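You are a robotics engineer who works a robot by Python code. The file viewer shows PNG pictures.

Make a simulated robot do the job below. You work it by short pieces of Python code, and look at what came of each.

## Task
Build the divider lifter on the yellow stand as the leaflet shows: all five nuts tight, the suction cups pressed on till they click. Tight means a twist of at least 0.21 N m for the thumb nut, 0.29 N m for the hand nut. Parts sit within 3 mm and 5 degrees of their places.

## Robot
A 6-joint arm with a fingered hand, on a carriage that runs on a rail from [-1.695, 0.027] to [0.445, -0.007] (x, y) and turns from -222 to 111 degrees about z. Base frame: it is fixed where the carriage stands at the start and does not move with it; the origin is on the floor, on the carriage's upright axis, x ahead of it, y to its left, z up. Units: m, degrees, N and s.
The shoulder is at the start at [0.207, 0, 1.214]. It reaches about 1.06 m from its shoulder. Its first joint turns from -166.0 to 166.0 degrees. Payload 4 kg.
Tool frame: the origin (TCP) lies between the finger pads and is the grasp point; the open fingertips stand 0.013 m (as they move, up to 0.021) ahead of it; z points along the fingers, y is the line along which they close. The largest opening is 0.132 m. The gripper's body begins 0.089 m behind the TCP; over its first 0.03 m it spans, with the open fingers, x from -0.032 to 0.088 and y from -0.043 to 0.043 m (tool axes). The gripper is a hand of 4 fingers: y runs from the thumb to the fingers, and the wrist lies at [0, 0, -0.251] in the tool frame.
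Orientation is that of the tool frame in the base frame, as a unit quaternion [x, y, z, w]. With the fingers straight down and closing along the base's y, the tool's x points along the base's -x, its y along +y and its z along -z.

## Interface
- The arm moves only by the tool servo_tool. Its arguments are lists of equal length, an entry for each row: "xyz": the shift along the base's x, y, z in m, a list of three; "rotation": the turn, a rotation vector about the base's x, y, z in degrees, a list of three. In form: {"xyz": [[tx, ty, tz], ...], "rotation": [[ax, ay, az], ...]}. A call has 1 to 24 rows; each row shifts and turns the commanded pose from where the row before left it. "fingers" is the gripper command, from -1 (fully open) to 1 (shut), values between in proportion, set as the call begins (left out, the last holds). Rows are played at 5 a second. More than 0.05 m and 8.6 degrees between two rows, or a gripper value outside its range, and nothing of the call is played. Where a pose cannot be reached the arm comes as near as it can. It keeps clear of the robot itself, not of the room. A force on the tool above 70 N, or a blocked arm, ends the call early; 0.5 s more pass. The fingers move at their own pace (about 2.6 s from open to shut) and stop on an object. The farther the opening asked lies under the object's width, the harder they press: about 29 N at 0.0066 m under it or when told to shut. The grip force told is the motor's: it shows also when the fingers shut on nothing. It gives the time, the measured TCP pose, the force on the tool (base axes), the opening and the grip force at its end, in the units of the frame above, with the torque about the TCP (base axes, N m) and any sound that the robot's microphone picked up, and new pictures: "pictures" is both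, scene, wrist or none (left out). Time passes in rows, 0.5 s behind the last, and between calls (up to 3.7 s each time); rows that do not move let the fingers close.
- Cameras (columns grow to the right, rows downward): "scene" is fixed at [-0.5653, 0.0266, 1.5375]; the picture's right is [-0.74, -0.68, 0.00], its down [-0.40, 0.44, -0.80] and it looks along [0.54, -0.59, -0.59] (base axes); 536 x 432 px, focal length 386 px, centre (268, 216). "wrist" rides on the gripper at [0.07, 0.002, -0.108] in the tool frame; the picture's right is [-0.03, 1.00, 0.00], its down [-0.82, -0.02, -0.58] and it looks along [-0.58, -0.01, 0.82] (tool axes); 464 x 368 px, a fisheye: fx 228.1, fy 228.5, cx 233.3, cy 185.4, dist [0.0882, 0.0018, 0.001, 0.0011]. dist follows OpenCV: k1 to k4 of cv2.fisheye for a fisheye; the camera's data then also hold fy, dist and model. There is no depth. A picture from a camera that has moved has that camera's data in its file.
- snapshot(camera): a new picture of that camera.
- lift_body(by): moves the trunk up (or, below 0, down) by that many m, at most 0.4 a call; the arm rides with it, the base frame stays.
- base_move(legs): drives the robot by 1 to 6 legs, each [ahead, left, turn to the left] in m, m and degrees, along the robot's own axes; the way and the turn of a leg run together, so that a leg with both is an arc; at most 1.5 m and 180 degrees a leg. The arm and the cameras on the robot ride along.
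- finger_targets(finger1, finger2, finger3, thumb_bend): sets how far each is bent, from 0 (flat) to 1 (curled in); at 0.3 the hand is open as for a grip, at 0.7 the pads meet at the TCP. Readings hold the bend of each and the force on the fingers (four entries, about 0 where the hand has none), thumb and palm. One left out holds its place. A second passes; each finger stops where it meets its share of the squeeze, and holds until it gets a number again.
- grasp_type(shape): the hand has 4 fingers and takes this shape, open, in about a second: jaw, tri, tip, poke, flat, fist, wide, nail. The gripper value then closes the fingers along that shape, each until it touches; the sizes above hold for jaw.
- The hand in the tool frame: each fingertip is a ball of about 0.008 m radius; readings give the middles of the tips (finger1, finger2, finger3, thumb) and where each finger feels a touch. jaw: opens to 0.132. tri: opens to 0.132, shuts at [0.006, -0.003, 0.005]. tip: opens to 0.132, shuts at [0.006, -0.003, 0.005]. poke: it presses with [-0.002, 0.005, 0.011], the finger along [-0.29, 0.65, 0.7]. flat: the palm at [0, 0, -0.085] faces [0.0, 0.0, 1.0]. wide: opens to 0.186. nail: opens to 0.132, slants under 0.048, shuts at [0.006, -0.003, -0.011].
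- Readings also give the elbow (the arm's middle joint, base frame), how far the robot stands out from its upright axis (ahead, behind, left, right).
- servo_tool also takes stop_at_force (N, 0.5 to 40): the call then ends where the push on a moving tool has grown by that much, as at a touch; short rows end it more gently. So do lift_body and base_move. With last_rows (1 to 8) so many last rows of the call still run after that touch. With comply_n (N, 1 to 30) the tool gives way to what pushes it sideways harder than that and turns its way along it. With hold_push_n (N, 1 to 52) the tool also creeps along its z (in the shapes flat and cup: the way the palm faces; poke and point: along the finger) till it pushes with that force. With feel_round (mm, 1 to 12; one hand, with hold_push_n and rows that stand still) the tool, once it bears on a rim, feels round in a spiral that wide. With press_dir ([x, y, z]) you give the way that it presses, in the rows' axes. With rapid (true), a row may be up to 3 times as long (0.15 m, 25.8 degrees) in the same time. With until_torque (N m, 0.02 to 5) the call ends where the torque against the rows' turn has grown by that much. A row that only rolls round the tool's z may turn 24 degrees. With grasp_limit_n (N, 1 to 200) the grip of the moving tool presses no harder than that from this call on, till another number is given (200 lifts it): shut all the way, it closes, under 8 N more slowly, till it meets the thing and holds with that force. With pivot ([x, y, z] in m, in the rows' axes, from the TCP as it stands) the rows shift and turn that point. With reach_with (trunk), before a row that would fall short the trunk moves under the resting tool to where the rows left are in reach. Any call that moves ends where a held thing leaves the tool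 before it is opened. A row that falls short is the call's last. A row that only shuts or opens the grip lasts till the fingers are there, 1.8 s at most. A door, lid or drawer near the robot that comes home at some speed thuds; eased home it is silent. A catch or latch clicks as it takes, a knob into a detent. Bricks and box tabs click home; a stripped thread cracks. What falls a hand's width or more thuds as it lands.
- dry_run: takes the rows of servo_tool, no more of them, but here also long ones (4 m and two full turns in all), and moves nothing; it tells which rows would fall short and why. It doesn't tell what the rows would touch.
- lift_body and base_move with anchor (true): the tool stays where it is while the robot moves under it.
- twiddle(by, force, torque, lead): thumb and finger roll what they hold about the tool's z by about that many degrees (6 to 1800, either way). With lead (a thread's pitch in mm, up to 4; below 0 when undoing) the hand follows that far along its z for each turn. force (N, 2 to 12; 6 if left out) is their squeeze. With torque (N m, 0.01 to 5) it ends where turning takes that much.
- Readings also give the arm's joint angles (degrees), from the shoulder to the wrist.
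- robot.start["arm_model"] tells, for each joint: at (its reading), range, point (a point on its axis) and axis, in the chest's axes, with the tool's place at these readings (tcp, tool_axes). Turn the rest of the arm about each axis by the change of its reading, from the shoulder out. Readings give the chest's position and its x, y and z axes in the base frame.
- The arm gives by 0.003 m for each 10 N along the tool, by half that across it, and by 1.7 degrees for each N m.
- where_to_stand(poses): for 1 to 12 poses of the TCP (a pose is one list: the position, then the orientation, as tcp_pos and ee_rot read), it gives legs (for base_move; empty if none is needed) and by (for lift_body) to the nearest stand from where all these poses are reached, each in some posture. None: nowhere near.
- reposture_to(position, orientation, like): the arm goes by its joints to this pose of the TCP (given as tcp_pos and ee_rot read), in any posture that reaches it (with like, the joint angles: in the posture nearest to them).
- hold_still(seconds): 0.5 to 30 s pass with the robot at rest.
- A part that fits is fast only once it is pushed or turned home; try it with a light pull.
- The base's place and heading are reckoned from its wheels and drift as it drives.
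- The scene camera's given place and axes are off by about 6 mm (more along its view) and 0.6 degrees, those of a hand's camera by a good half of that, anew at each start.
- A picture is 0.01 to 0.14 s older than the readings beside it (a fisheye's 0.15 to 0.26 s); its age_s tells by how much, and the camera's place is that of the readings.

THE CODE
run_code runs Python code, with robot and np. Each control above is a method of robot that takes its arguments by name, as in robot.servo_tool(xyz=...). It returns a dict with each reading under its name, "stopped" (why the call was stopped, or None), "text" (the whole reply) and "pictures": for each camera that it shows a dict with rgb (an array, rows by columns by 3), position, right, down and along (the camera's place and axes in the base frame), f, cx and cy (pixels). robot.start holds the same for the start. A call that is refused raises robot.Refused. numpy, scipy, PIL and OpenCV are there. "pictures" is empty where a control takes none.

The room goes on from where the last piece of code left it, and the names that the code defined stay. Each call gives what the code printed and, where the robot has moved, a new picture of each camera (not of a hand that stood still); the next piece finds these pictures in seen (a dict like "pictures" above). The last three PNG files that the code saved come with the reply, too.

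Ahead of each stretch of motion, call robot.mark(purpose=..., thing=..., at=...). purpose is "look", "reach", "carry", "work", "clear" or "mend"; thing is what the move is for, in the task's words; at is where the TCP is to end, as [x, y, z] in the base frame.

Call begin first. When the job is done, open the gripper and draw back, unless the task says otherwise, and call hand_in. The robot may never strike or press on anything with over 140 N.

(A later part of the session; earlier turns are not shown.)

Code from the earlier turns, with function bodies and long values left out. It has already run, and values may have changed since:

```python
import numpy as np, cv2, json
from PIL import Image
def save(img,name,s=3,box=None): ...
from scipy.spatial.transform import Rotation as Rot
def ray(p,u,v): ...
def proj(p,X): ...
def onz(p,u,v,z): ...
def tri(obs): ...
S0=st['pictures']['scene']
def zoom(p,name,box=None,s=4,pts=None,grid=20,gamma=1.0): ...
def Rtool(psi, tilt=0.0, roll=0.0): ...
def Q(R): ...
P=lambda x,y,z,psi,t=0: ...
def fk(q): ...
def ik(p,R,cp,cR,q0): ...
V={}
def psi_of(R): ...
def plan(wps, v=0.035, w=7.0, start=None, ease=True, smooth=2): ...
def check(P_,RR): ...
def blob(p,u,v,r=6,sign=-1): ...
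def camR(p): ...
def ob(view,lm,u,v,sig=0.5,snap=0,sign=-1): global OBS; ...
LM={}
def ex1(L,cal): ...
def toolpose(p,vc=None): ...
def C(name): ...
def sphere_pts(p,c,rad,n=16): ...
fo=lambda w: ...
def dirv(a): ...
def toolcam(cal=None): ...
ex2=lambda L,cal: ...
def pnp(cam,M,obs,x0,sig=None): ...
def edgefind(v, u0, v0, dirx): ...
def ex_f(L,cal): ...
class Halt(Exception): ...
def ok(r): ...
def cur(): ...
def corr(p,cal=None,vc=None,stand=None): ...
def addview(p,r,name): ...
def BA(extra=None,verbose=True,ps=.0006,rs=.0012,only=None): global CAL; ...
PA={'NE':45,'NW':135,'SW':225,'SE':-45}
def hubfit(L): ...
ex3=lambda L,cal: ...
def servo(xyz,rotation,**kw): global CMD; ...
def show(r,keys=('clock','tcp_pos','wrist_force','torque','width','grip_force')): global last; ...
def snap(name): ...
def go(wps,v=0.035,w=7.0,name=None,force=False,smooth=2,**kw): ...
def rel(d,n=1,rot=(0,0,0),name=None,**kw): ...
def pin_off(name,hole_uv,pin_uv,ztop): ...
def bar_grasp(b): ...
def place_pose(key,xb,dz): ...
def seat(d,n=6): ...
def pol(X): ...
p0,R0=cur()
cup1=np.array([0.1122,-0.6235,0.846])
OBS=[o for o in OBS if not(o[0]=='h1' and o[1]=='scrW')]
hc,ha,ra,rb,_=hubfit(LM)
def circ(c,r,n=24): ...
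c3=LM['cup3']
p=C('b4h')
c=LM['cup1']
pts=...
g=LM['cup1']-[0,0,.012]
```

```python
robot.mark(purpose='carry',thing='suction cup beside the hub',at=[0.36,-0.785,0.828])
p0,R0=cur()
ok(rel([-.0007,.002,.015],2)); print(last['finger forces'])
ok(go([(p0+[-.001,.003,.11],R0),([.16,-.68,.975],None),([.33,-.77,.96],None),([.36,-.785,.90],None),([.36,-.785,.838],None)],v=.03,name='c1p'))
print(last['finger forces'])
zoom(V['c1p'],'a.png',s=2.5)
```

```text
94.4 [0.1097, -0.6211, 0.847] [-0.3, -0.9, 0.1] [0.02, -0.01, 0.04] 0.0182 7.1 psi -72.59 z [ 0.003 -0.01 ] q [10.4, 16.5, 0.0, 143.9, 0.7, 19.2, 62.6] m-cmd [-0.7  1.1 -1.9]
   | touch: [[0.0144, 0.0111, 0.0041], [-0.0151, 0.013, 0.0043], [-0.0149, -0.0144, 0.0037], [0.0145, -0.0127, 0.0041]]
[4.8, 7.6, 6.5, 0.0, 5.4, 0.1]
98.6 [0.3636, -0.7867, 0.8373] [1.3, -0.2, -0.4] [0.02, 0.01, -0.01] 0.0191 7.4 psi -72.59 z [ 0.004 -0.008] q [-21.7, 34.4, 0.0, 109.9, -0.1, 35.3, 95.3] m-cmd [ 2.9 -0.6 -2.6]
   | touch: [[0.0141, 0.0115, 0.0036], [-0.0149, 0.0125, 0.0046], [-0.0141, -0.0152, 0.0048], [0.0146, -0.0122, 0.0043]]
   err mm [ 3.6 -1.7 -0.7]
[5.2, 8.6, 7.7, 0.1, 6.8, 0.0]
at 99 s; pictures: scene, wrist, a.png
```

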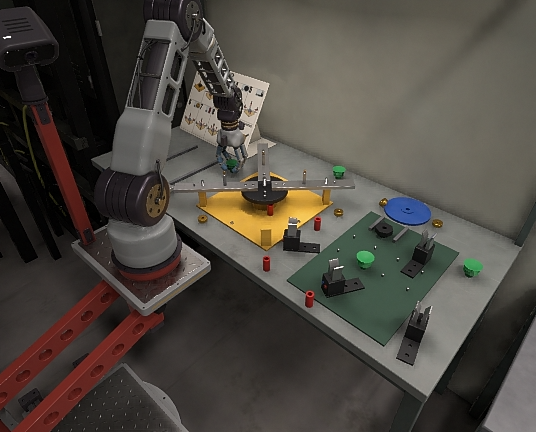

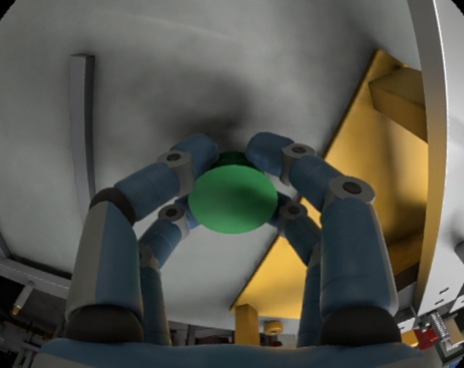

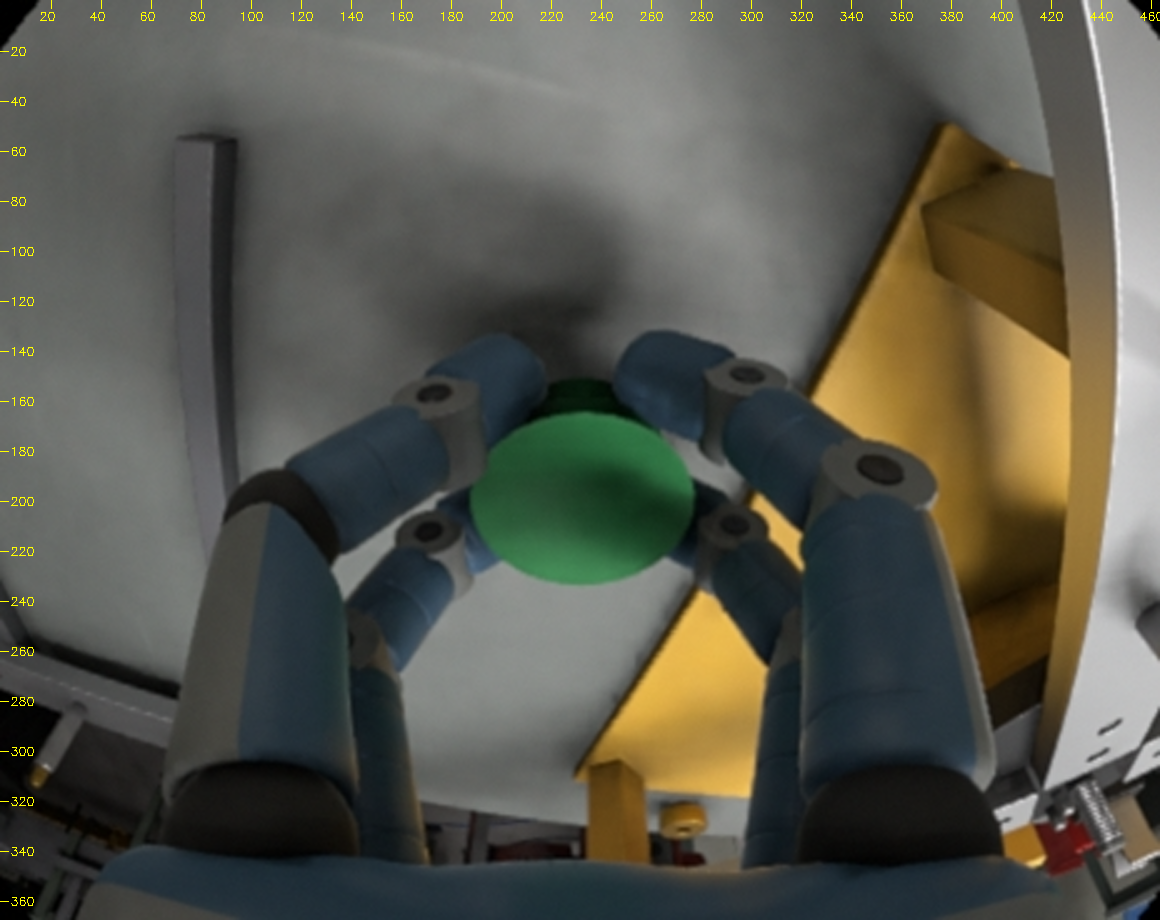

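```python
r=servo([[0,0,-.003]]*5,[[0,0,0]]*5,stop_at_force=3); show(r)
cup1p=np.array(last['tcp_pos'])
robot.mark(purpose='clear',thing='suction cup beside the hub',at=[0.36,-0.785,0.97])
ok(rel([0,0,0],1,fingers=fo(.058)))
p0,R0=cur()
ok(go([(p0+[0,0,.07],R0),([.34,-.76,.97],Rtool(-65,-8))],v=.035))
robot.mark(purpose='reach',thing='sleeve under the hub',at=[0.093,-0.693,0.827])
r=show(robot.grasp_type(shape='tip')); print(r['fingertips'],r['bend']); snap('tip0')
```

```text
100.4 [0.3603, -0.786, 0.8238] [0.2, -0.3, 0.4] [-0.02, 0.0, 0.02] 0.0189 8.0 psi -72.59 z [ 0.004 -0.008] q [-21.4, 35.7, 0.0, 110.3, -0.1, 33.6, 95.1] m-cmd [0. 0. 0.]
   | touch: [[0.0139, 0.0104, 0.0045], [-0.0145, 0.0133, 0.0043], [-0.0143, -0.0148, 0.0039], [0.0142, -0.0113, 0.0039]]
   | stopped in row 5: the force on the tool changed by as much as was asked; the commanded pose now lies on the row's line, as far along as the tool got
101.9 [0.3615, -0.7867, 0.8238] [-0.9, -0.2, -1.1] [-0.02, -0.03, -0.01] 0.0584 0.0 psi -72.59 z [ 0.003 -0.01 ] q [-21.4, 35.7, 0.0, 110.3, -0.1, 33.5, 95.1] m-cmd [ 1.2 -0.7  0. ]
   | mean force: [0.03, 0.15, 0.68]
103.5 [0.3407, -0.7601, 0.9726] [-0.1, 0.6, 0.0] [0.01, 0.0, -0.02] 0.0587 0.0 psi -64.70 z [ 0.058 -0.124] q [-20.1, 15.4, 0.0, 116.3, 0.7, 40.4, 85.3] m-cmd [ 1.9 -0.8  2.6]
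   err mm [ 0.7 -0.1  2.6]
104.4 [0.3399, -0.7604, 0.9712] [-0.3, 0.1, -0.5] [0.03, -0.01, 0.0] 0.1247 0.1 psi -64.70 z [ 0.057 -0.123] q [-20.1, 15.6, 0.0, 116.2, 0.6, 40.5, 85.4] m-cmd [ 1.1 -1.1  1.2]
[[0.0173, 0.0727, 0.0067], [-0.0177, 0.0738, 0.0054], [-0.0179, -0.0725, 0.0061], [0.0181, -0.0738, 0.0053]] [0.3, 0.3, 0.3, 0.33]
at 104 s; pictures: scene, wrist
```

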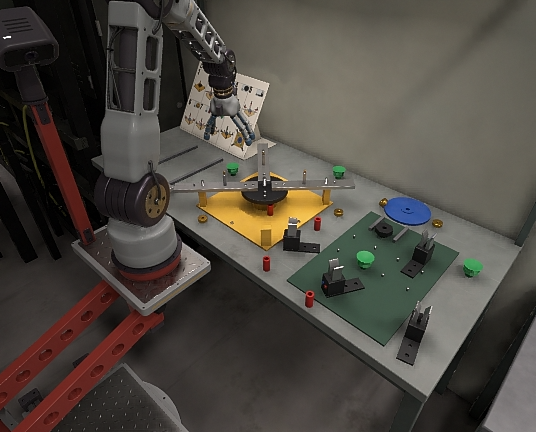

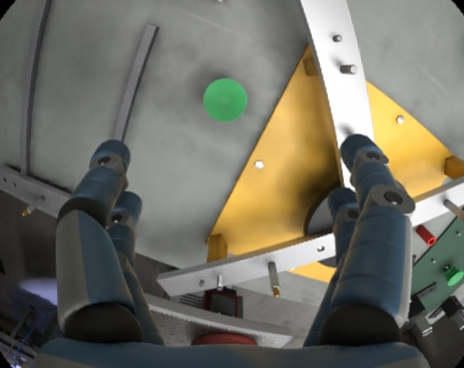

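```python
sl1=np.array([0.093,-0.6932,0.827]); Rs=Rtool(-30,-50)
pre=sl1-0.125*Rs[:,2]; print(pre)
ok(go([([.17,-.70,.99],Rtool(-48,-30)),(pre+[0.02,-.005,.06],Rs),(pre,Rs)],v=.035,name='s1h',fingers=fo(.034)))
print(last['fingertips'],last['bend'])
zoom(V['s1h'],'a.png',s=2.5,pts=proj(C('s1h'),np.array([sl1,sl1-[0,0,.021]])))
```

```text
[ 0.0101 -0.6453  0.9073]
107.6 [0.0098, -0.6446, 0.9073] [0.1, 0.0, -0.7] [0.02, -0.01, 0.01] 0.0339 0.1 psi -30.13 z [ 0.665 -0.383] q [53.1, 26.8, 0.0, 131.6, 54.7, 60.6, -66.9] m-cmd [ 0.8 -0.4  1.2]
   err mm [-0.3  0.7 -0. ]
[[0.0179, 0.025, 0.0049], [-0.0182, 0.0253, 0.0045], [-0.0184, -0.0249, 0.0056], [0.0181, -0.025, 0.0047]] [0.6, 0.6, 0.6, 0.6]
at 108 s; pictures: scene, wrist, a.png
```

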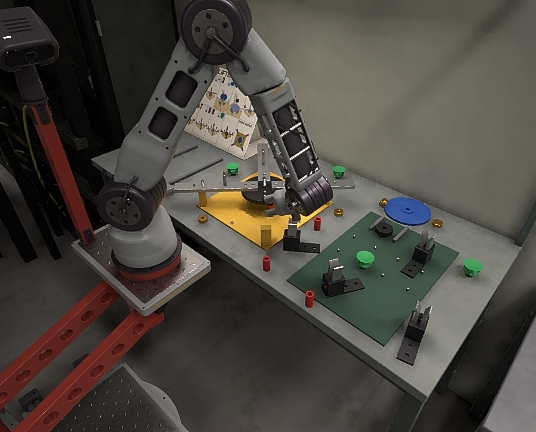

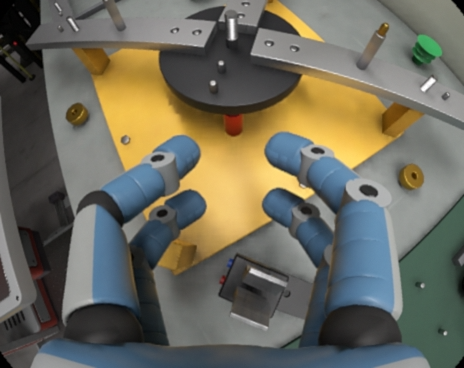

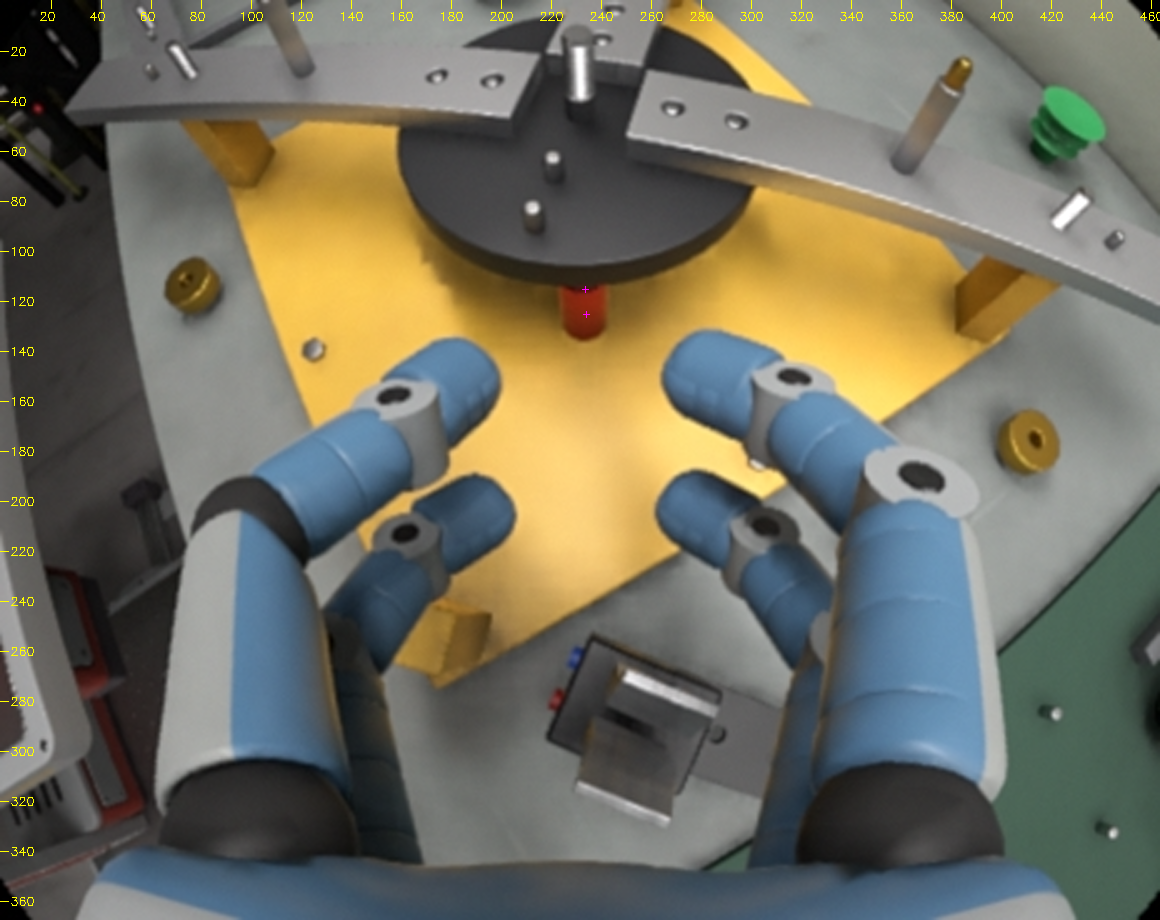

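```python
zoom(V['s1h'],'a.png',(150,90,320,340),4.5,grid=10)
zoom(V['c1h'],'b.png',(355,135,464,265),8,grid=10,gamma=.7)
a=cv2.resize(S0['rgb'][0:100,40:135],None,fx=7,fy=7,interpolation=cv2.INTER_CUBIC)
b=cv2.resize(seen['scene']['rgb'][140:240,250:345],None,fx=7,fy=7,interpolation=cv2.INTER_CUBIC)
Image.fromarray((255*(np.hstack([a,b])/255.)**.7).astype(np.uint8)).save('c.png')
```

```text
at 108 s; pictures: a.png, b.png, c.png
```

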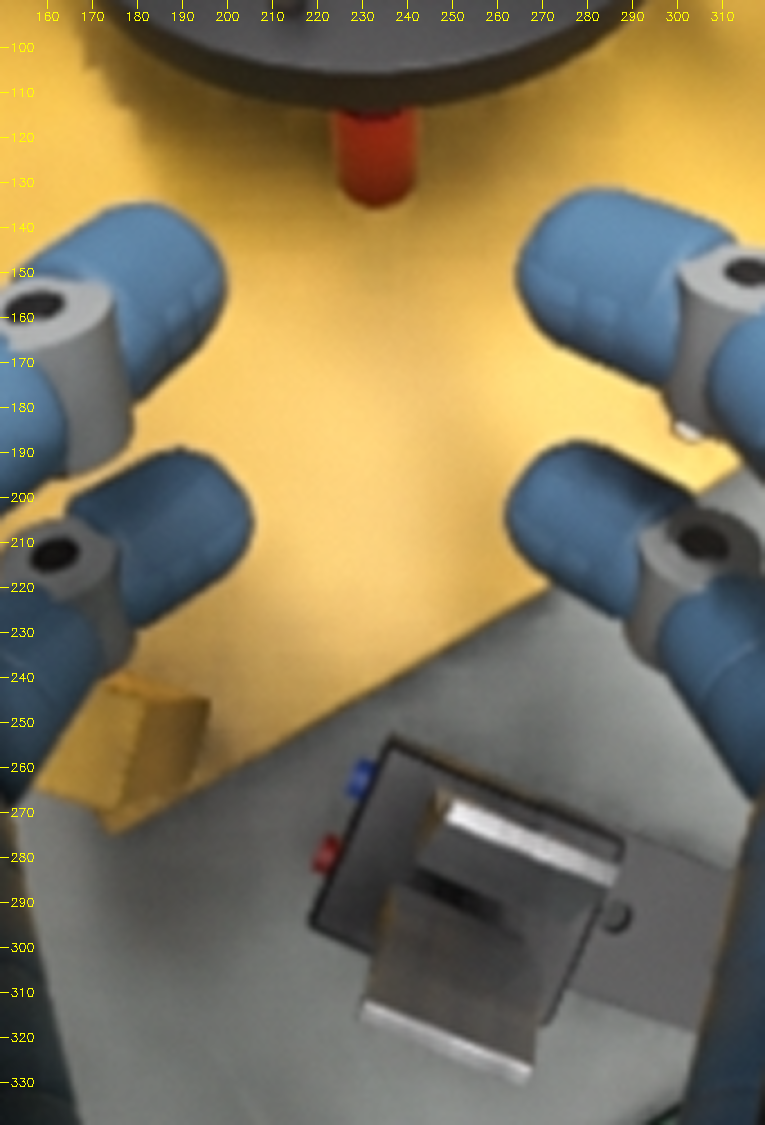

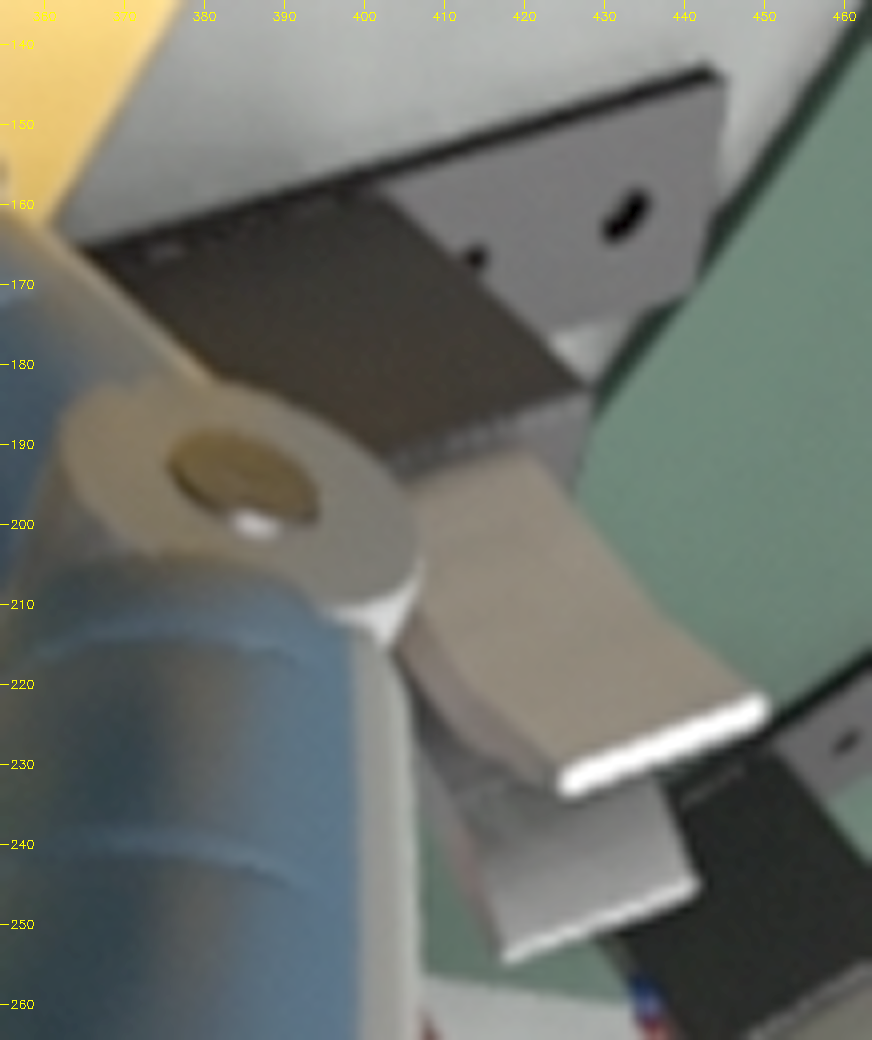

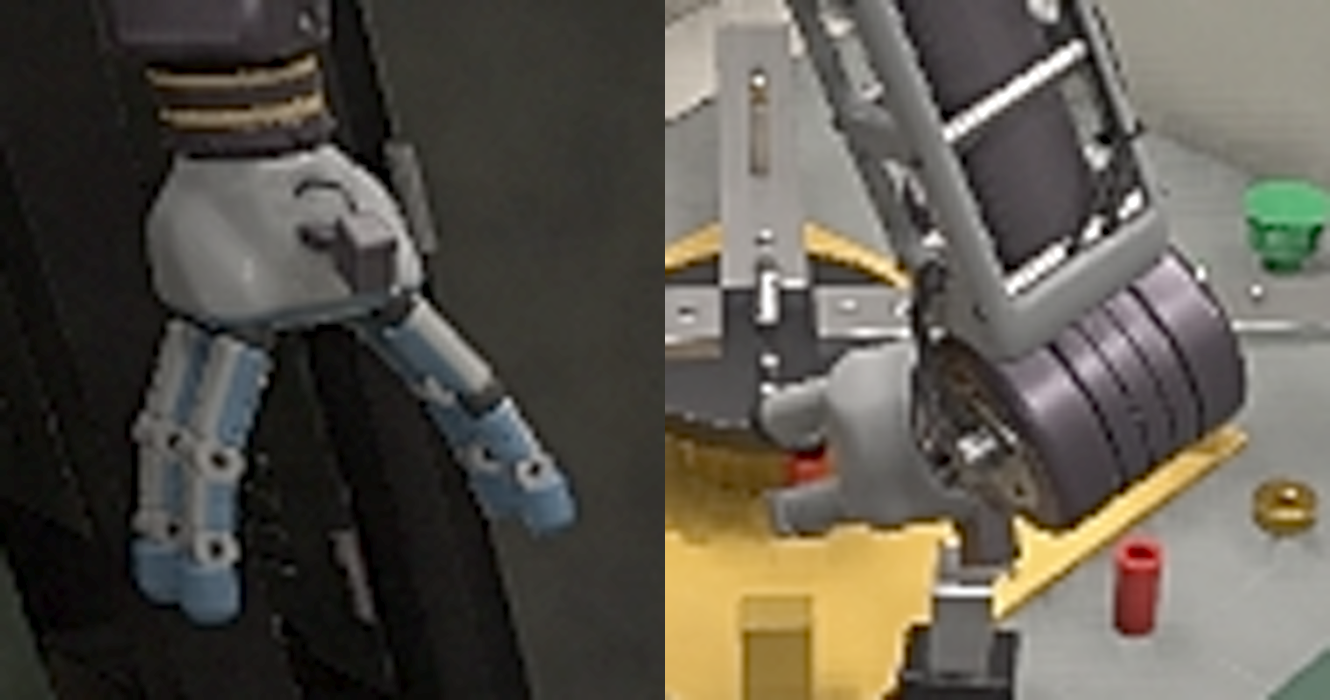

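```python
for l,a,b in [('gj1',(249.3,269),(424.7,232.5)),('gj2',(286.3,283.5),(450,222.5)),('gj3',(230.5,313.8),(417.5,254)),('gj4',(266.8,328.3),(441.7,245)),('gh1',(286,293),(413.8,166.7))]:
    ob('s1h',l,*a,.7); ob('c1h',l,*b,.7)
ob('s1h','pNWa',220.5,62.5,.4); ob('s1h','pNWb',212.3,82.5,.4); ob('s1h','scrN',124.5,139,.6); ob('s1h','stud',230,13,.8)
BA(ex3,1.,only=('g',))
p=C('s1h')
print('post top',[onz(p,*uv,.868) for uv in [(157.5,264.5),(176,269.5),(183,243.5)]],'post base',[onz(p,195.8,245,z) for z in(.806,.808)])
print('body top',[onz(p,*uv,.85) for uv in [(236.5,253.5),(218,294),(288,277.5),(271,317)]])
for z in (.805,.806,.808):
    b=onz(p,233,135.3,z); print(z,b+0.009*dirv(-30), onz(C('S'),269.6,215,z)+0.009*dirv(-47))
e=onz(p,232,105.5,.868); print(pol(e),[(h,proj(p,e-[0,0,h])) for h in(.008,.01,.012)])
```

```text
cal mm [3.557  1.0491 4.9812] deg [ 0.2035  0.0221 -0.0638] sd [0.3547 0.2219 0.3799] [0.0699 0.0902 0.0667] cost 42.98480397781079 stand {'s0': array([ 0.0003,  0.0012, -0.0024])}
S [-0.4  3.2  1.9] [0.55 0.5  0.05] {}
b2g [0.7 0.6 0.5] [ 0.02 -0.02 -0.01] {}
b3g [0.7 0.  0.1] [ 0.   -0.03  0.02] {'scrE': [-1.0, -0.6]}
b4g [-0.4  0.6 -0.4] [ 0.01  0.01 -0.02] {}
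b4h [-0.5 -0.6 -0.2] [-0.06  0.08  0.08] {}
b4r [-0.  -0.2 -0.2] [-0.01 -0.01  0.01] {}
c1h [-0.3  0.1  0.1] [ 0.   -0.01  0.  ] {}
h1 [ 1.7  0.4 -0.9] [-0.01 -0.11 -0.05] {}
h2 [-0.  -0.2 -0.5] [ 0.01  0.02 -0.  ] {}
h4 [-0.2  0.3  0.9] [0.01 0.01 0.01] {}
h6 [-0.8 -0.1 -0.2] [-0.    0.01  0.01] {}
s1h [ 0.  -0.4  0.4] [-0.02 -0.01  0.03] {}
w0 [ 0.  -0.   0.1] [-0.01  0.    0.  ] {}
w1 [-0.3 -0.6  0.2] [-0.05  0.02 -0.04] {}
gh1 [-0.0838 -0.6469  0.8052] [1.2 0.7 1.8]
gj1 [-0.0342 -0.6294  0.8954] [0.7 0.6 0.9]
gj2 [-0.0531 -0.6434  0.8953] [0.8 0.5 1. ]
gj3 [-0.0512 -0.6065  0.8951] [0.8 0.6 1. ]
gj4 [-0.0697 -0.6204  0.8957] [1.  0.6 1.1]
post top [array([-0.0024, -0.5736,  0.868 ]), array([-0.012 , -0.5841,  0.868 ]), array([ 0.0017, -0.5976,  0.868 ])] post base [array([ 0.0018, -0.5954,  0.806 ]), array([ 0.0016, -0.5957,  0.808 ])]
body top [array([-0.024 , -0.6266,  0.85  ]), array([-0.0438, -0.5982,  0.85  ]), array([-0.0612, -0.651 ,  0.85  ]), array([-0.0806, -0.6237,  0.85  ])]
0.805 [ 0.0917 -0.6912  0.805 ] [ 0.0943 -0.6945  0.805 ]
0.806 [ 0.0912 -0.691   0.806 ] [ 0.0934 -0.6935  0.806 ]
0.808 [ 0.0903 -0.6905  0.808 ] [ 0.0916 -0.6915  0.808 ]
(array([ 0.08 , -0.685,  0.868]), np.float64(0.0738), np.float64(149.7)) [(0.008, array([232.2334, 110.7242])), (0.01, array([232.2892, 111.9747])), (0.012, array([232.344 , 113.2039]))]
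at 108 s; pictures: none, as the robot has not moved
```

```python
tc=toolcam()
def onx(uv,x):
    o,d=ray(tc,*uv); return o+d*(x-o[0])/d[0]
for x in (.0265,.0275,.029):
    print(x)
    for n,uvs in [('0.034',[(316.5,149.5),(368,189.5),(157,157.5)]),('0.059',[(338.5,152),(385,194.7),(137,159.5)]),('0.132',[(376,157),(397,199),(86,163)])]:
        print(n,[onx(uv,x) for uv in uvs])
    print('rear',onx((305.5,210),x-.036),onx((324,211.5),x-.036),onx((356,214),x-.036))
```

```text
0.0265
0.034 [array([ 0.0265,  0.0407, -0.008 ]), array([ 0.0265,  0.0514, -0.0406]), array([ 0.0265, -0.0341, -0.0133])]
0.059 [array([ 0.0265,  0.0512, -0.0104]), array([ 0.0265,  0.0571, -0.0441]), array([ 0.0265, -0.0437, -0.0144])]
0.132 [array([ 0.0265,  0.0696, -0.0149]), array([ 0.0265,  0.061 , -0.0469]), array([ 0.0265, -0.0717, -0.0153])]
rear [-0.0095  0.0403 -0.0104] [-0.0095  0.0508 -0.0122] [-0.0095  0.0694 -0.0154]
0.0275
0.034 [array([ 0.0275,  0.0399, -0.01  ]), array([ 0.0275,  0.0504, -0.042 ]), array([ 0.0275, -0.0334, -0.0152])]
0.059 [array([ 0.0275,  0.0502, -0.0123]), array([ 0.0275,  0.056 , -0.0454]), array([ 0.0275, -0.0428, -0.0163])]
0.132 [array([ 0.0275,  0.0682, -0.0167]), array([ 0.0275,  0.0597, -0.0481]), array([ 0.0275, -0.0701, -0.0172])]
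rear [-0.0085  0.0399 -0.0115] [-0.0085  0.0502 -0.0133] [-0.0085  0.0686 -0.0165]
0.029
0.034 [array([ 0.029 ,  0.0387, -0.013 ]), array([ 0.029 ,  0.0488, -0.044 ]), array([ 0.029 , -0.0322, -0.0181])]
0.059 [array([ 0.029 ,  0.0486, -0.0153]), array([ 0.029 ,  0.0542, -0.0472]), array([ 0.029 , -0.0413, -0.0191])]
0.132 [array([ 0.029 ,  0.0661, -0.0195]), array([ 0.029 ,  0.0579, -0.0499]), array([ 0.029 , -0.0678, -0.02  ])]
rear [-0.007   0.0392 -0.0132] [-0.007   0.0493 -0.0149] [-0.007   0.0674 -0.0181]
at 108 s; pictures: none, as the robot has not moved
```

```python
def finger_chain(w):
    ws=[0,.034,.059,.132,.186]
    T=np.array([[.008,.005],[.025,.005],[.0375,.005],[.074,.005],[.101,-.013]]);D=np.array([[.026,-.007],[.040,-.011],[.050,-.013],[.068,-.0167],[.089,-.03]]);Pp=np.array([[.042,-.035],[.0504,-.042],[.056,-.0454],[.06,-.048],[.07,-.055]])
    f=lambda A:[np.interp(w,ws,A[:,0]),np.interp(w,ws,A[:,1])]
    return np.array([f(T),f(D),f(Pp),[.028,-.095]])
def hand_spheres(wf,wr):
    S=[]
    for x,w in ((.018,wf),(-.018,wr)):
        ch=finger_chain(w)
        for sg in (1,-1):
            for i in range(3):
                for t in np.linspace(0,1,5 if i<2 else 8):
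                    q=ch[i]*(1-t)+ch[i+1]*t; S.append([x,sg*q[0],q[1],(.008+.002*t) if i==0 else .011])
    for x in np.linspace(-.025,.025,5):
        for y in np.linspace(-.035,.035,6):
            for z in np.linspace(-.095,-.135,4): S.append([x,y,z,.0105])
    for z in np.linspace(-.15,-.2,6): S.append([0,0,z,.04])
    S.append([0,0,-.251,.075])
    for x in (.045,.06,.075): S.append([x,0,-.105,.017])
    return np.array(S)
def sd_box(P,c,h,ang=0):
    q=np.abs(Rot.from_euler('z',-ang,degrees=True).apply(P-c))-h
    return np.linalg.norm(np.maximum(q,0),axis=1)+np.minimum(q.max(1),0)
def sd_cyl(P,c,r,z0,z1):
    q=np.c_[np.linalg.norm(P[:,:2]-np.array(c)[:2],axis=1)-r,np.abs(P[:,2]-(z0+z1)/2)-(z1-z0)/2]
    return np.linalg.norm(np.maximum(q,0),axis=1)+np.minimum(q.max(1),0)
OB={'hub':lambda P:sd_cyl(P,hc,.075,.856,.869),'col':lambda P:sd_cyl(P,hc,.036,.8,.86),'stud':lambda P:sd_cyl(P,hc,.006,.86,.907),
    'plate':lambda P:sd_box(P,[hc[0],hc[1],.8],[.16,.16,.008]),'table':lambda P:sd_box(P,[.17,-.77,.78],[.7,.295,.021]),
    'g1j':lambda P:sd_box(P,[-.052,-.625,.87],[.013,.016,.026],36.5),'g1b':lambda P:sd_box(P,[-.052,-.625,.825],[.023,.018,.026],36.5),
    'sl2':lambda P:sd_cyl(P,[-.059,-.739],.009,.8,.838)}
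def addbar(k):
    a=PA[k]+ha
    OB['bar'+k]=lambda P:sd_box(P,np.r_[(hc+.153*dirv(a))[:2],.875],[.131,.0195,.006],a)
    OB['stem'+k]=lambda P:sd_cyl(P,hc+.125*dirv(a),.005,.88,.93)
for k in PA: OB['post'+k]=(lambda a:(lambda P:sd_box(P,np.r_[(hc+.199*dirv(a))[:2],.838],[.009,.011,.031],a)))(PA[k]+ha)
for k in ('SE','SW','NE'): addbar(k)
def clear(t,R,S,skip=()):
    P=t+S[:,:3]@R.T; d={k:(f(P)-S[:,3]).min() for k,f in OB.items() if k not in skip}
    return sorted([(round(v,4),k) for k,v in d.items()])
res=[]
for wr in (.132,.186):
  S=hand_spheres(.028,wr)
  for az in range(-70,10,5):
    for tilt in (35,40,45,50,55,60):
      for zg in (.824,.828,.832,.836):
        R=Rtool(az,-tilt); t=np.array([.091,-.691,zg])-R@[.018,0,.005]
        c=clear(t,R,S); res.append((c[0][0],wr,az,tilt,zg,c[:4]))
res.sort(reverse=True,key=lambda x:x[0])
for x in res[:14]: print(x[1:5],[(float(a),b) for a,b in x[5]])
```

```text
(0.186, -35, 40, 0.828) [(0.0026, 'plate'), (0.0027, 'hub'), (0.0068, 'g1j'), (0.0096, 'table')]
(0.186, -30, 40, 0.828) [(0.0026, 'plate'), (0.004, 'hub'), (0.0065, 'g1j'), (0.0096, 'table')]
(0.186, -25, 40, 0.828) [(0.0023, 'hub'), (0.0026, 'plate'), (0.0059, 'g1j'), (0.0096, 'table')]
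(0.186, -30, 35, 0.828) [(0.0022, 'hub'), (0.0061, 'plate'), (0.0131, 'table'), (0.0196, 'g1j')]
(0.186, -35, 35, 0.824) [(0.0021, 'plate'), (0.0034, 'hub'), (0.0091, 'table'), (0.0165, 'g1j')]
(0.186, -30, 35, 0.824) [(0.0021, 'plate'), (0.0052, 'hub'), (0.0091, 'table'), (0.0164, 'g1j')]
(0.186, -25, 35, 0.824) [(0.0021, 'plate'), (0.0028, 'hub'), (0.0091, 'table'), (0.016, 'g1j')]
(0.186, -30, 40, 0.832) [(0.0016, 'hub'), (0.0066, 'plate'), (0.01, 'g1j'), (0.0136, 'table')]
(0.186, -40, 40, 0.828) [(0.0011, 'hub'), (0.0026, 'plate'), (0.0053, 'g1j'), (0.0096, 'table')]
(0.186, -40, 35, 0.824) [(0.001, 'hub'), (0.0021, 'plate'), (0.0091, 'table'), (0.015, 'g1j')]
(0.186, -35, 35, 0.828) [(0.0008, 'hub'), (0.0061, 'plate'), (0.0131, 'table'), (0.0194, 'g1j')]
(0.186, -20, 40, 0.828) [(0.0008, 'hub'), (0.0026, 'plate'), (0.0079, 'g1j'), (0.0096, 'table')]
(0.186, -25, 35, 0.828) [(0.0004, 'hub'), (0.0061, 'plate'), (0.0131, 'table'), (0.0191, 'col')]
(0.186, -20, 35, 0.824) [(0.0004, 'hub'), (0.0021, 'plate'), (0.0091, 'table'), (0.0172, 'col')]
at 108 s; pictures: none, as the robot has not moved
```

```python
t,R=cur()
for w in (.034,.06,.1,.132,.186): print(w,clear(t,R,hand_spheres(.034,w))[:3])
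r=ok(show(robot.finger_targets(finger2=0.0,finger3=0.0))); print(r['fingertips'],r['bend'])
```

```text
0.034 [(np.float64(0.0183), 'g1j'), (np.float64(0.0224), 'postNW'), (np.float64(0.0462), 'g1b')]
0.06 [(np.float64(0.0219), 'postNW'), (np.float64(0.0221), 'g1j'), (np.float64(0.0499), 'g1b')]
0.1 [(np.float64(0.0198), 'postNW'), (np.float64(0.0258), 'g1j'), (np.float64(0.0531), 'g1b')]
0.132 [(np.float64(0.0216), 'postNW'), (np.float64(0.0284), 'g1j'), (np.float64(0.054), 'sl2')]
0.186 [(np.float64(0.0374), 'g1j'), (np.float64(0.0388), 'postNW'), (np.float64(0.0563), 'sl2')]
108.9 [0.01, -0.6446, 0.9077] [0.9, -0.5, 0.1] [-0.03, 0.0, -0.03] 0.0352 0.1 psi -30.21 z [ 0.663 -0.385] q [53.1, 26.7, 0.0, 131.7, 54.7, 60.5, -66.8] m-cmd [ 1.  -0.4  1.6]
   | mean force: [0.2, -0.04, 0.14]
[[0.0179, 0.025, 0.0049], [-0.0179, 0.0467, 0.0073], [-0.0177, -0.0466, 0.0075], [0.0181, -0.025, 0.0047]] [0.6, 0.46, 0.46, 0.6]
at 109 s; pictures: scene, wrist
```

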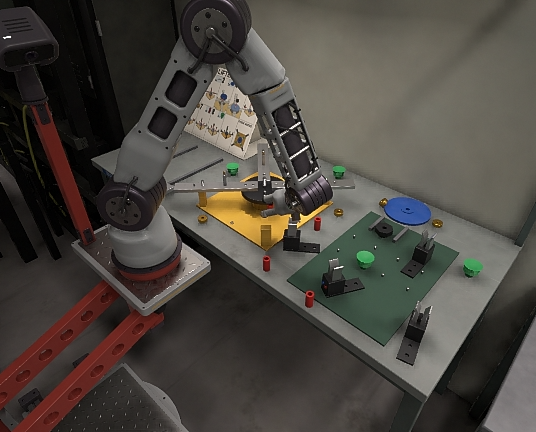

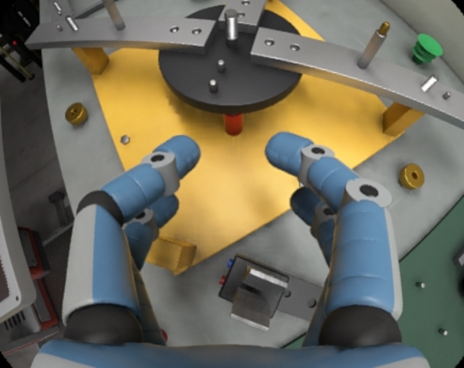

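```python
Rs=Rtool(-30,-38); tg=np.array([.091,-.691,.826])-Rs@[.018,0,.005]
pre=tg-.06*Rs[:,2]+.012*dirv(150)
xyz,rot,P_,RR=plan([(pre,Rs)],v=.006,w=2)
print(len(xyz),min(clear(t,R.as_matrix(),hand_spheres(.034,w))[0] for t,R in zip(P_,RR) for w in(.08,.132,.186)))
ok(go([(pre,Rs)],v=.006,w=2,name='s1i')); print(last['fingertips'],last['bend'])
zoom(V['s1i'],'a.png',s=2.5,pts=proj(C('s1i'),circ([.091,-.691,.808],.009,12)))
```

```text
10 (np.float64(0.0105), 'postNW')
111.4 [0.0344, -0.6563, 0.8653] [0.4, 0.0, 0.1] [0.0, 0.02, 0.01] 0.035 0.1 psi -30.05 z [ 0.533 -0.307] q [44.0, 26.1, 0.0, 135.1, 57.2, 45.4, -63.8] m-cmd [1.8 1.2 0.7]
   err mm [ 0.7  1.6 -0.8]
[[0.0179, 0.025, 0.0049], [-0.0185, 0.0902, -0.0042], [-0.0182, -0.0899, -0.0043], [0.0181, -0.025, 0.0047]] [0.6, 0.15, 0.15, 0.6]
at 111 s; pictures: scene, wrist, a.png
```

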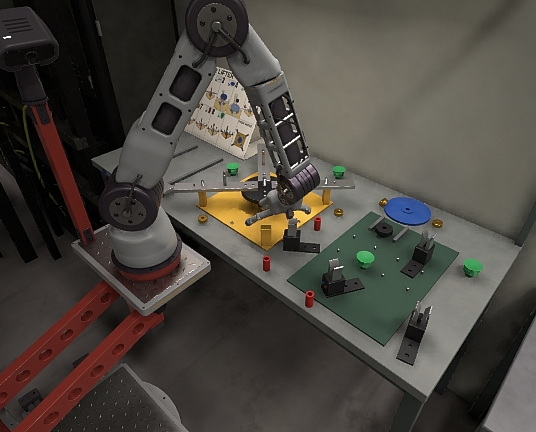

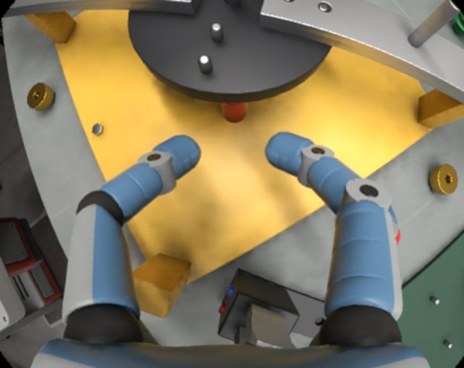

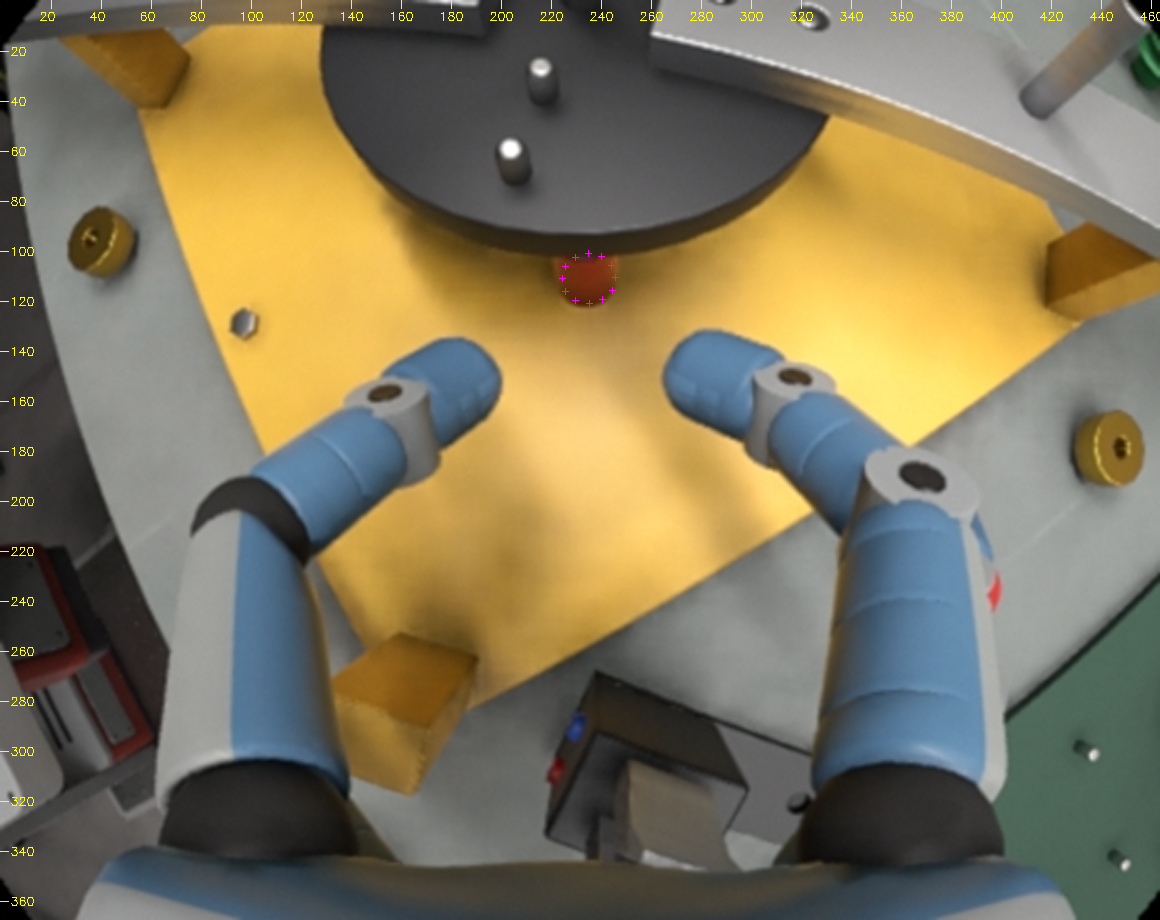

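```python
ob('s1i','pNWa',*blob(V['s1i'],215.5,26,7,1),.4); ob('s1i','pNWb',*blob(V['s1i'],203.5,58.5,7,1),.4); ob('s1i','scrN',97,128.7,.6)
BA(ex3,1.5)
p=C('s1i'); sb=onz(p,233.7,122,.808)+.009*dirv(-30); print(sb)
_fc=finger_chain
def finger_chain(w):
    return _fc(w) if w<.19 else np.array([[.107,-.018],[.093,-.034],[.072,-.057],[.028,-.095]])
tg=np.r_[sb[:2],.8255]-Rs@[.018,0,.005]
wps=[(tg+.03*dirv(150)+[0,0,.012],Rs),(tg,Rs)]
xyz,rot,P_,RR=plan(wps,v=.005,w=2)
for t,R in list(zip(P_,RR))[::2]+[(tg,RR[-1])]: print(np.round(t,3),[(float(a),b) for a,b in clear(t,R.as_matrix(),hand_spheres(.034,.2))[:3]])
r=go(wps,v=.005,w=2,name='s1g',stop_at_force=4); print(last['fingertips'],last['bend'],last['finger forces'])
t,R=cur(); print(t+R@[.018,0,.005])
```

```text
cal mm [3.5458 1.0733 4.9564] deg [ 0.1961  0.0185 -0.046 ] sd [0.3537 0.218  0.3782] [0.0692 0.0897 0.0646] cost 44.38925126012438 stand {'s0': array([ 0.0003,  0.0012, -0.0024])}
S [-0.   3.5  1.9] [0.55 0.51 0.04] {}
b2g [0.7 0.6 0.5] [ 0.02 -0.02 -0.01] {}
b3g [0.7 0.  0.1] [ 0.   -0.03  0.02] {}
b4g [-0.5  0.6 -0.4] [ 0.01  0.01 -0.02] {}
b4h [-0.6 -0.6 -0.2] [-0.06  0.08  0.08] {}
b4r [-0.  -0.2 -0.2] [-0.01 -0.01  0.01] {}
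c1h [-0.1  0.1  0.1] [ 0.   -0.02  0.01] {}
h1 [ 1.7  0.4 -0.9] [-0.01 -0.11 -0.05] {}
h2 [ 0.  -0.1 -0.5] [ 0.01  0.02 -0.01] {}
h4 [-0.1  0.5  0.9] [0.02 0.01 0.01] {}
h6 [-0.7 -0.  -0.1] [0.   0.01 0.  ] {}
s1h [ 0.1 -0.3  0.6] [-0.02 -0.01  0.04] {}
s1i [-0.4 -0.5 -0.3] [-0.02  0.01 -0.02] {}
w0 [ 0.  -0.   0.1] [-0.01  0.    0.  ] {}
w1 [-0.2 -0.6  0.2] [-0.05  0.02 -0.03] {}
[ 0.0902 -0.6899  0.808 ]
[ 0.034 -0.656  0.865] [(0.0183, 'g1j'), (0.0208, 'postNW'), (0.0237, 'sl2')]
[ 0.037 -0.658  0.859] [(0.0123, 'g1j'), (0.0167, 'postNW'), (0.019, 'sl2')]
[ 0.041 -0.66   0.851] [(0.0042, 'g1j'), (0.011, 'postNW'), (0.014, 'sl2')]
[ 0.044 -0.663  0.842] [(-0.0029, 'g1j'), (0.0059, 'postNW'), (0.0125, 'sl2')]
[ 0.048 -0.666  0.834] [(-0.0022, 'g1j'), (0.0039, 'postNW'), (0.0138, 'sl2')]
[ 0.054 -0.669  0.828] [(-0.0018, 'g1j'), (0.0081, 'postNW'), (0.0152, 'plate')]
[ 0.062 -0.674  0.824] [(0.0023, 'g1j'), (0.0097, 'postNW'), (0.0115, 'plate')]
[ 0.07  -0.678  0.821] [(0.008, 'plate'), (0.0081, 'g1j'), (0.0089, 'hub')]
[ 0.075 -0.681  0.818] [(0.0055, 'plate'), (0.0062, 'hub'), (0.0092, 'g1j')]
[ 0.075 -0.681  0.818] [(0.0055, 'plate'), (0.0062, 'hub'), (0.0092, 'g1j')]
115.1 [0.0747, -0.6833, 0.8198] [0.0, 0.0, 0.4] [0.0, 0.02, -0.03] 0.0352 0.1 psi -30.05 z [ 0.533 -0.307] q [36.8, 32.7, 0.0, 136.1, 70.6, 40.4, -72.5] m-cmd [ 1.2 -0.8  2.2]
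   err mm [-0.6 -2.   1.4]
[[0.0179, 0.025, 0.0049], [-0.0183, 0.1039, -0.0125], [-0.0185, -0.1017, -0.0124], [0.0181, -0.025, 0.0047]] [0.6, 0.0, 0.01, 0.42] [0.0, 0.0, 0.1, 0.0, 0.1, 0.0]
[ 0.0896 -0.6919  0.8269]
at 115 s; pictures: scene, wrist
```

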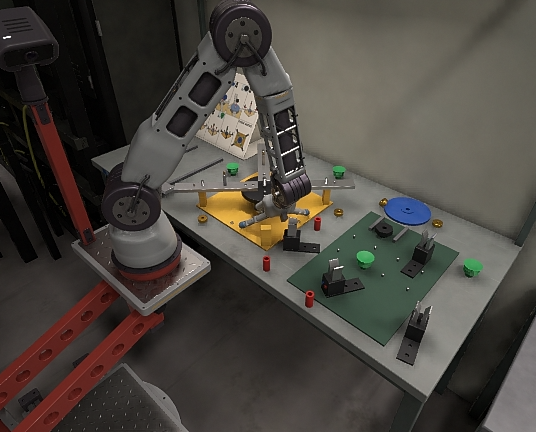

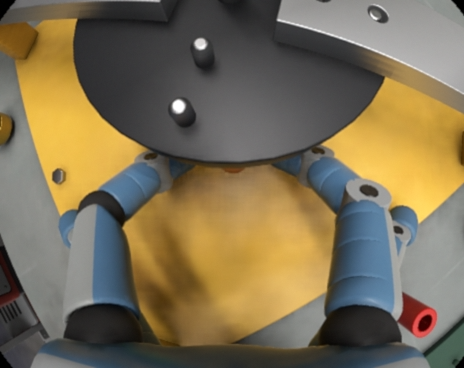

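```python
def cmp(box,s=10,name='a.png',ref=None):
    a=(ref if ref is not None else S0['rgb'])[box[1]:box[3],box[0]:box[2]]; b=seen['scene']['rgb'][box[1]:box[3],box[0]:box[2]]
    im=cv2.resize(np.hstack([a,b]),None,fx=s,fy=s,interpolation=cv2.INTER_CUBIC); Image.fromarray((255*(im/255.)**.7).astype(np.uint8)).save(name)
cmp((265,195,330,260),9)
zoom(V['s1g'],'b.png',(130,130,340,210),6,pts=proj(C('s1g'),circ(sb,.009,12)),grid=10,gamma=.7)
print(last['text'])
```

```text
clock: 115.1
tcp_pos: [0.0747, -0.6833, 0.8198]
ee_rot: [0.913, -0.245, 0.314, 0.084]
wrist_force: [0.0, 0.0, 0.4]
torque: [0.0, 0.02, -0.03]
width: 0.0352
grip_force: 0.1
shape: fingers
bend: [0.6, 0.0, 0.01, 0.42]
finger forces: [0.0, 0.0, 0.1, 0.0, 0.1, 0.0]
fingertips: [[0.0179, 0.025, 0.0049], [-0.0183, 0.1039, -0.0125], [-0.0185, -0.1017, -0.0124], [0.0181, -0.025, 0.0047]]
joint angles: [36.8, 32.7, 0.0, 136.1, 70.6, 40.4, -72.5]
elbow: [0.0058, -0.5153, 1.3792]
joints allow a turn about the tool's z of: [240.0, -100.0]
trunk travel left (down, up): [-0.359, 0.269]
robot x, y, heading: [0.1517, -0.0043, -88.9]
stands out: [0.768, 0.3, 0.524, 2.083]
chest position: [0.1596, -0.3018, 1.0438]
chest axes: [[0.0174, -0.9998, 0.0], [0.9998, 0.0174, 0.0], [0.0, 0.0, 1.0]]
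at 115 s; pictures: a.png, b.png
```

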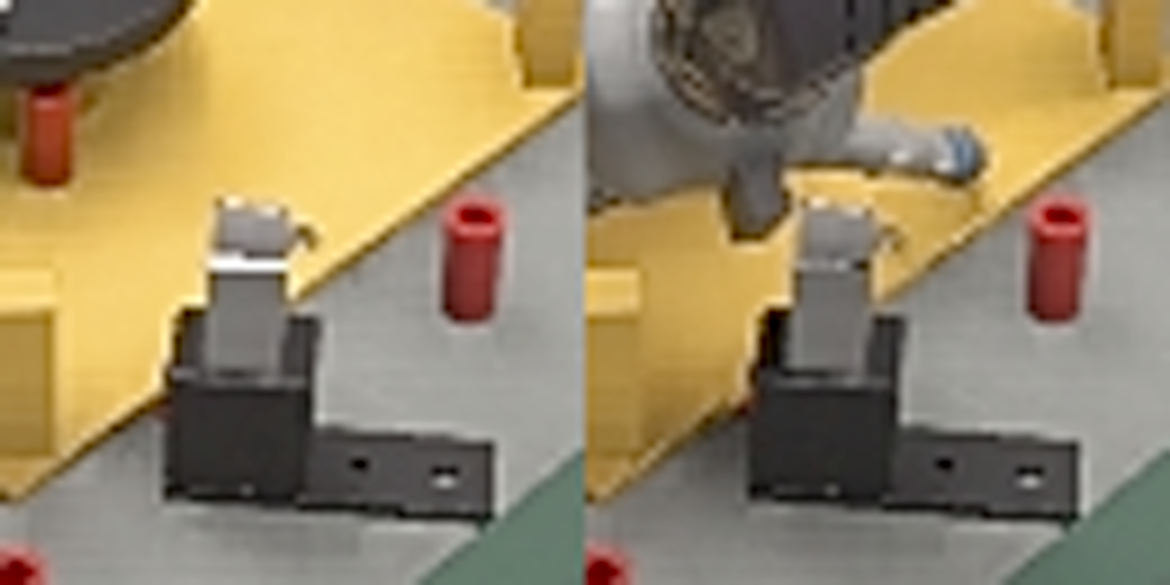

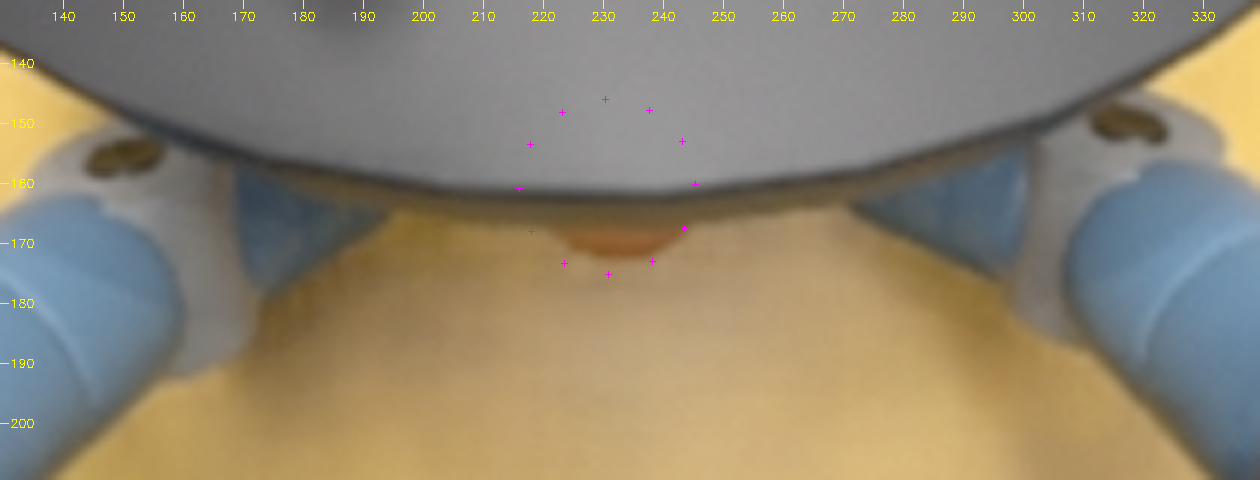

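```python
ok(rel(dirv(-30)*.0012+[0,0,-.0005],1))
r=show(robot.finger_targets(finger1=0.72,thumb_bend=0.72)); print(r['fingertips'],r['bend'],r['finger forces']); snap('s1c')
zoom(V['s1c'],'b.png',(130,130,340,210),6,grid=10,gamma=.7)
```

```text
115.7 [0.0754, -0.6833, 0.8192] [0.3, 0.5, -0.6] [-0.02, 0.01, 0.01] 0.0352 0.1 psi -30.05 z [ 0.533 -0.307] q [36.6, 32.8, 0.0, 136.1, 70.9, 40.3, -72.6] m-cmd [ 0.8 -0.2  2.1]
117.0 [0.0754, -0.6831, 0.8195] [-0.5, 0.7, 1.4] [-0.03, -0.01, -0.01] 0.0151 6.3 psi -30.05 z [ 0.533 -0.307] q [36.7, 32.7, 0.0, 136.1, 70.9, 40.4, -72.7] m-cmd [ 0.8 -0.   2.4]
   | mean force: [-0.01, 0.08, 0.29]
   | touch: [[0.0195, 0.0179, 0.0062], -, -, [0.0179, -0.0013, 0.0038]]
[[0.0184, 0.022, 0.0068], [-0.0183, 0.1039, -0.0125], [-0.0185, -0.1017, -0.0124], [0.0192, -0.0069, 0.0021]] [0.61, 0.0, 0.01, 0.68] [5.6, 0.1, 0.1, 0.0, 6.3, 0.0]
at 117 s; pictures: scene, wrist, b.png
```

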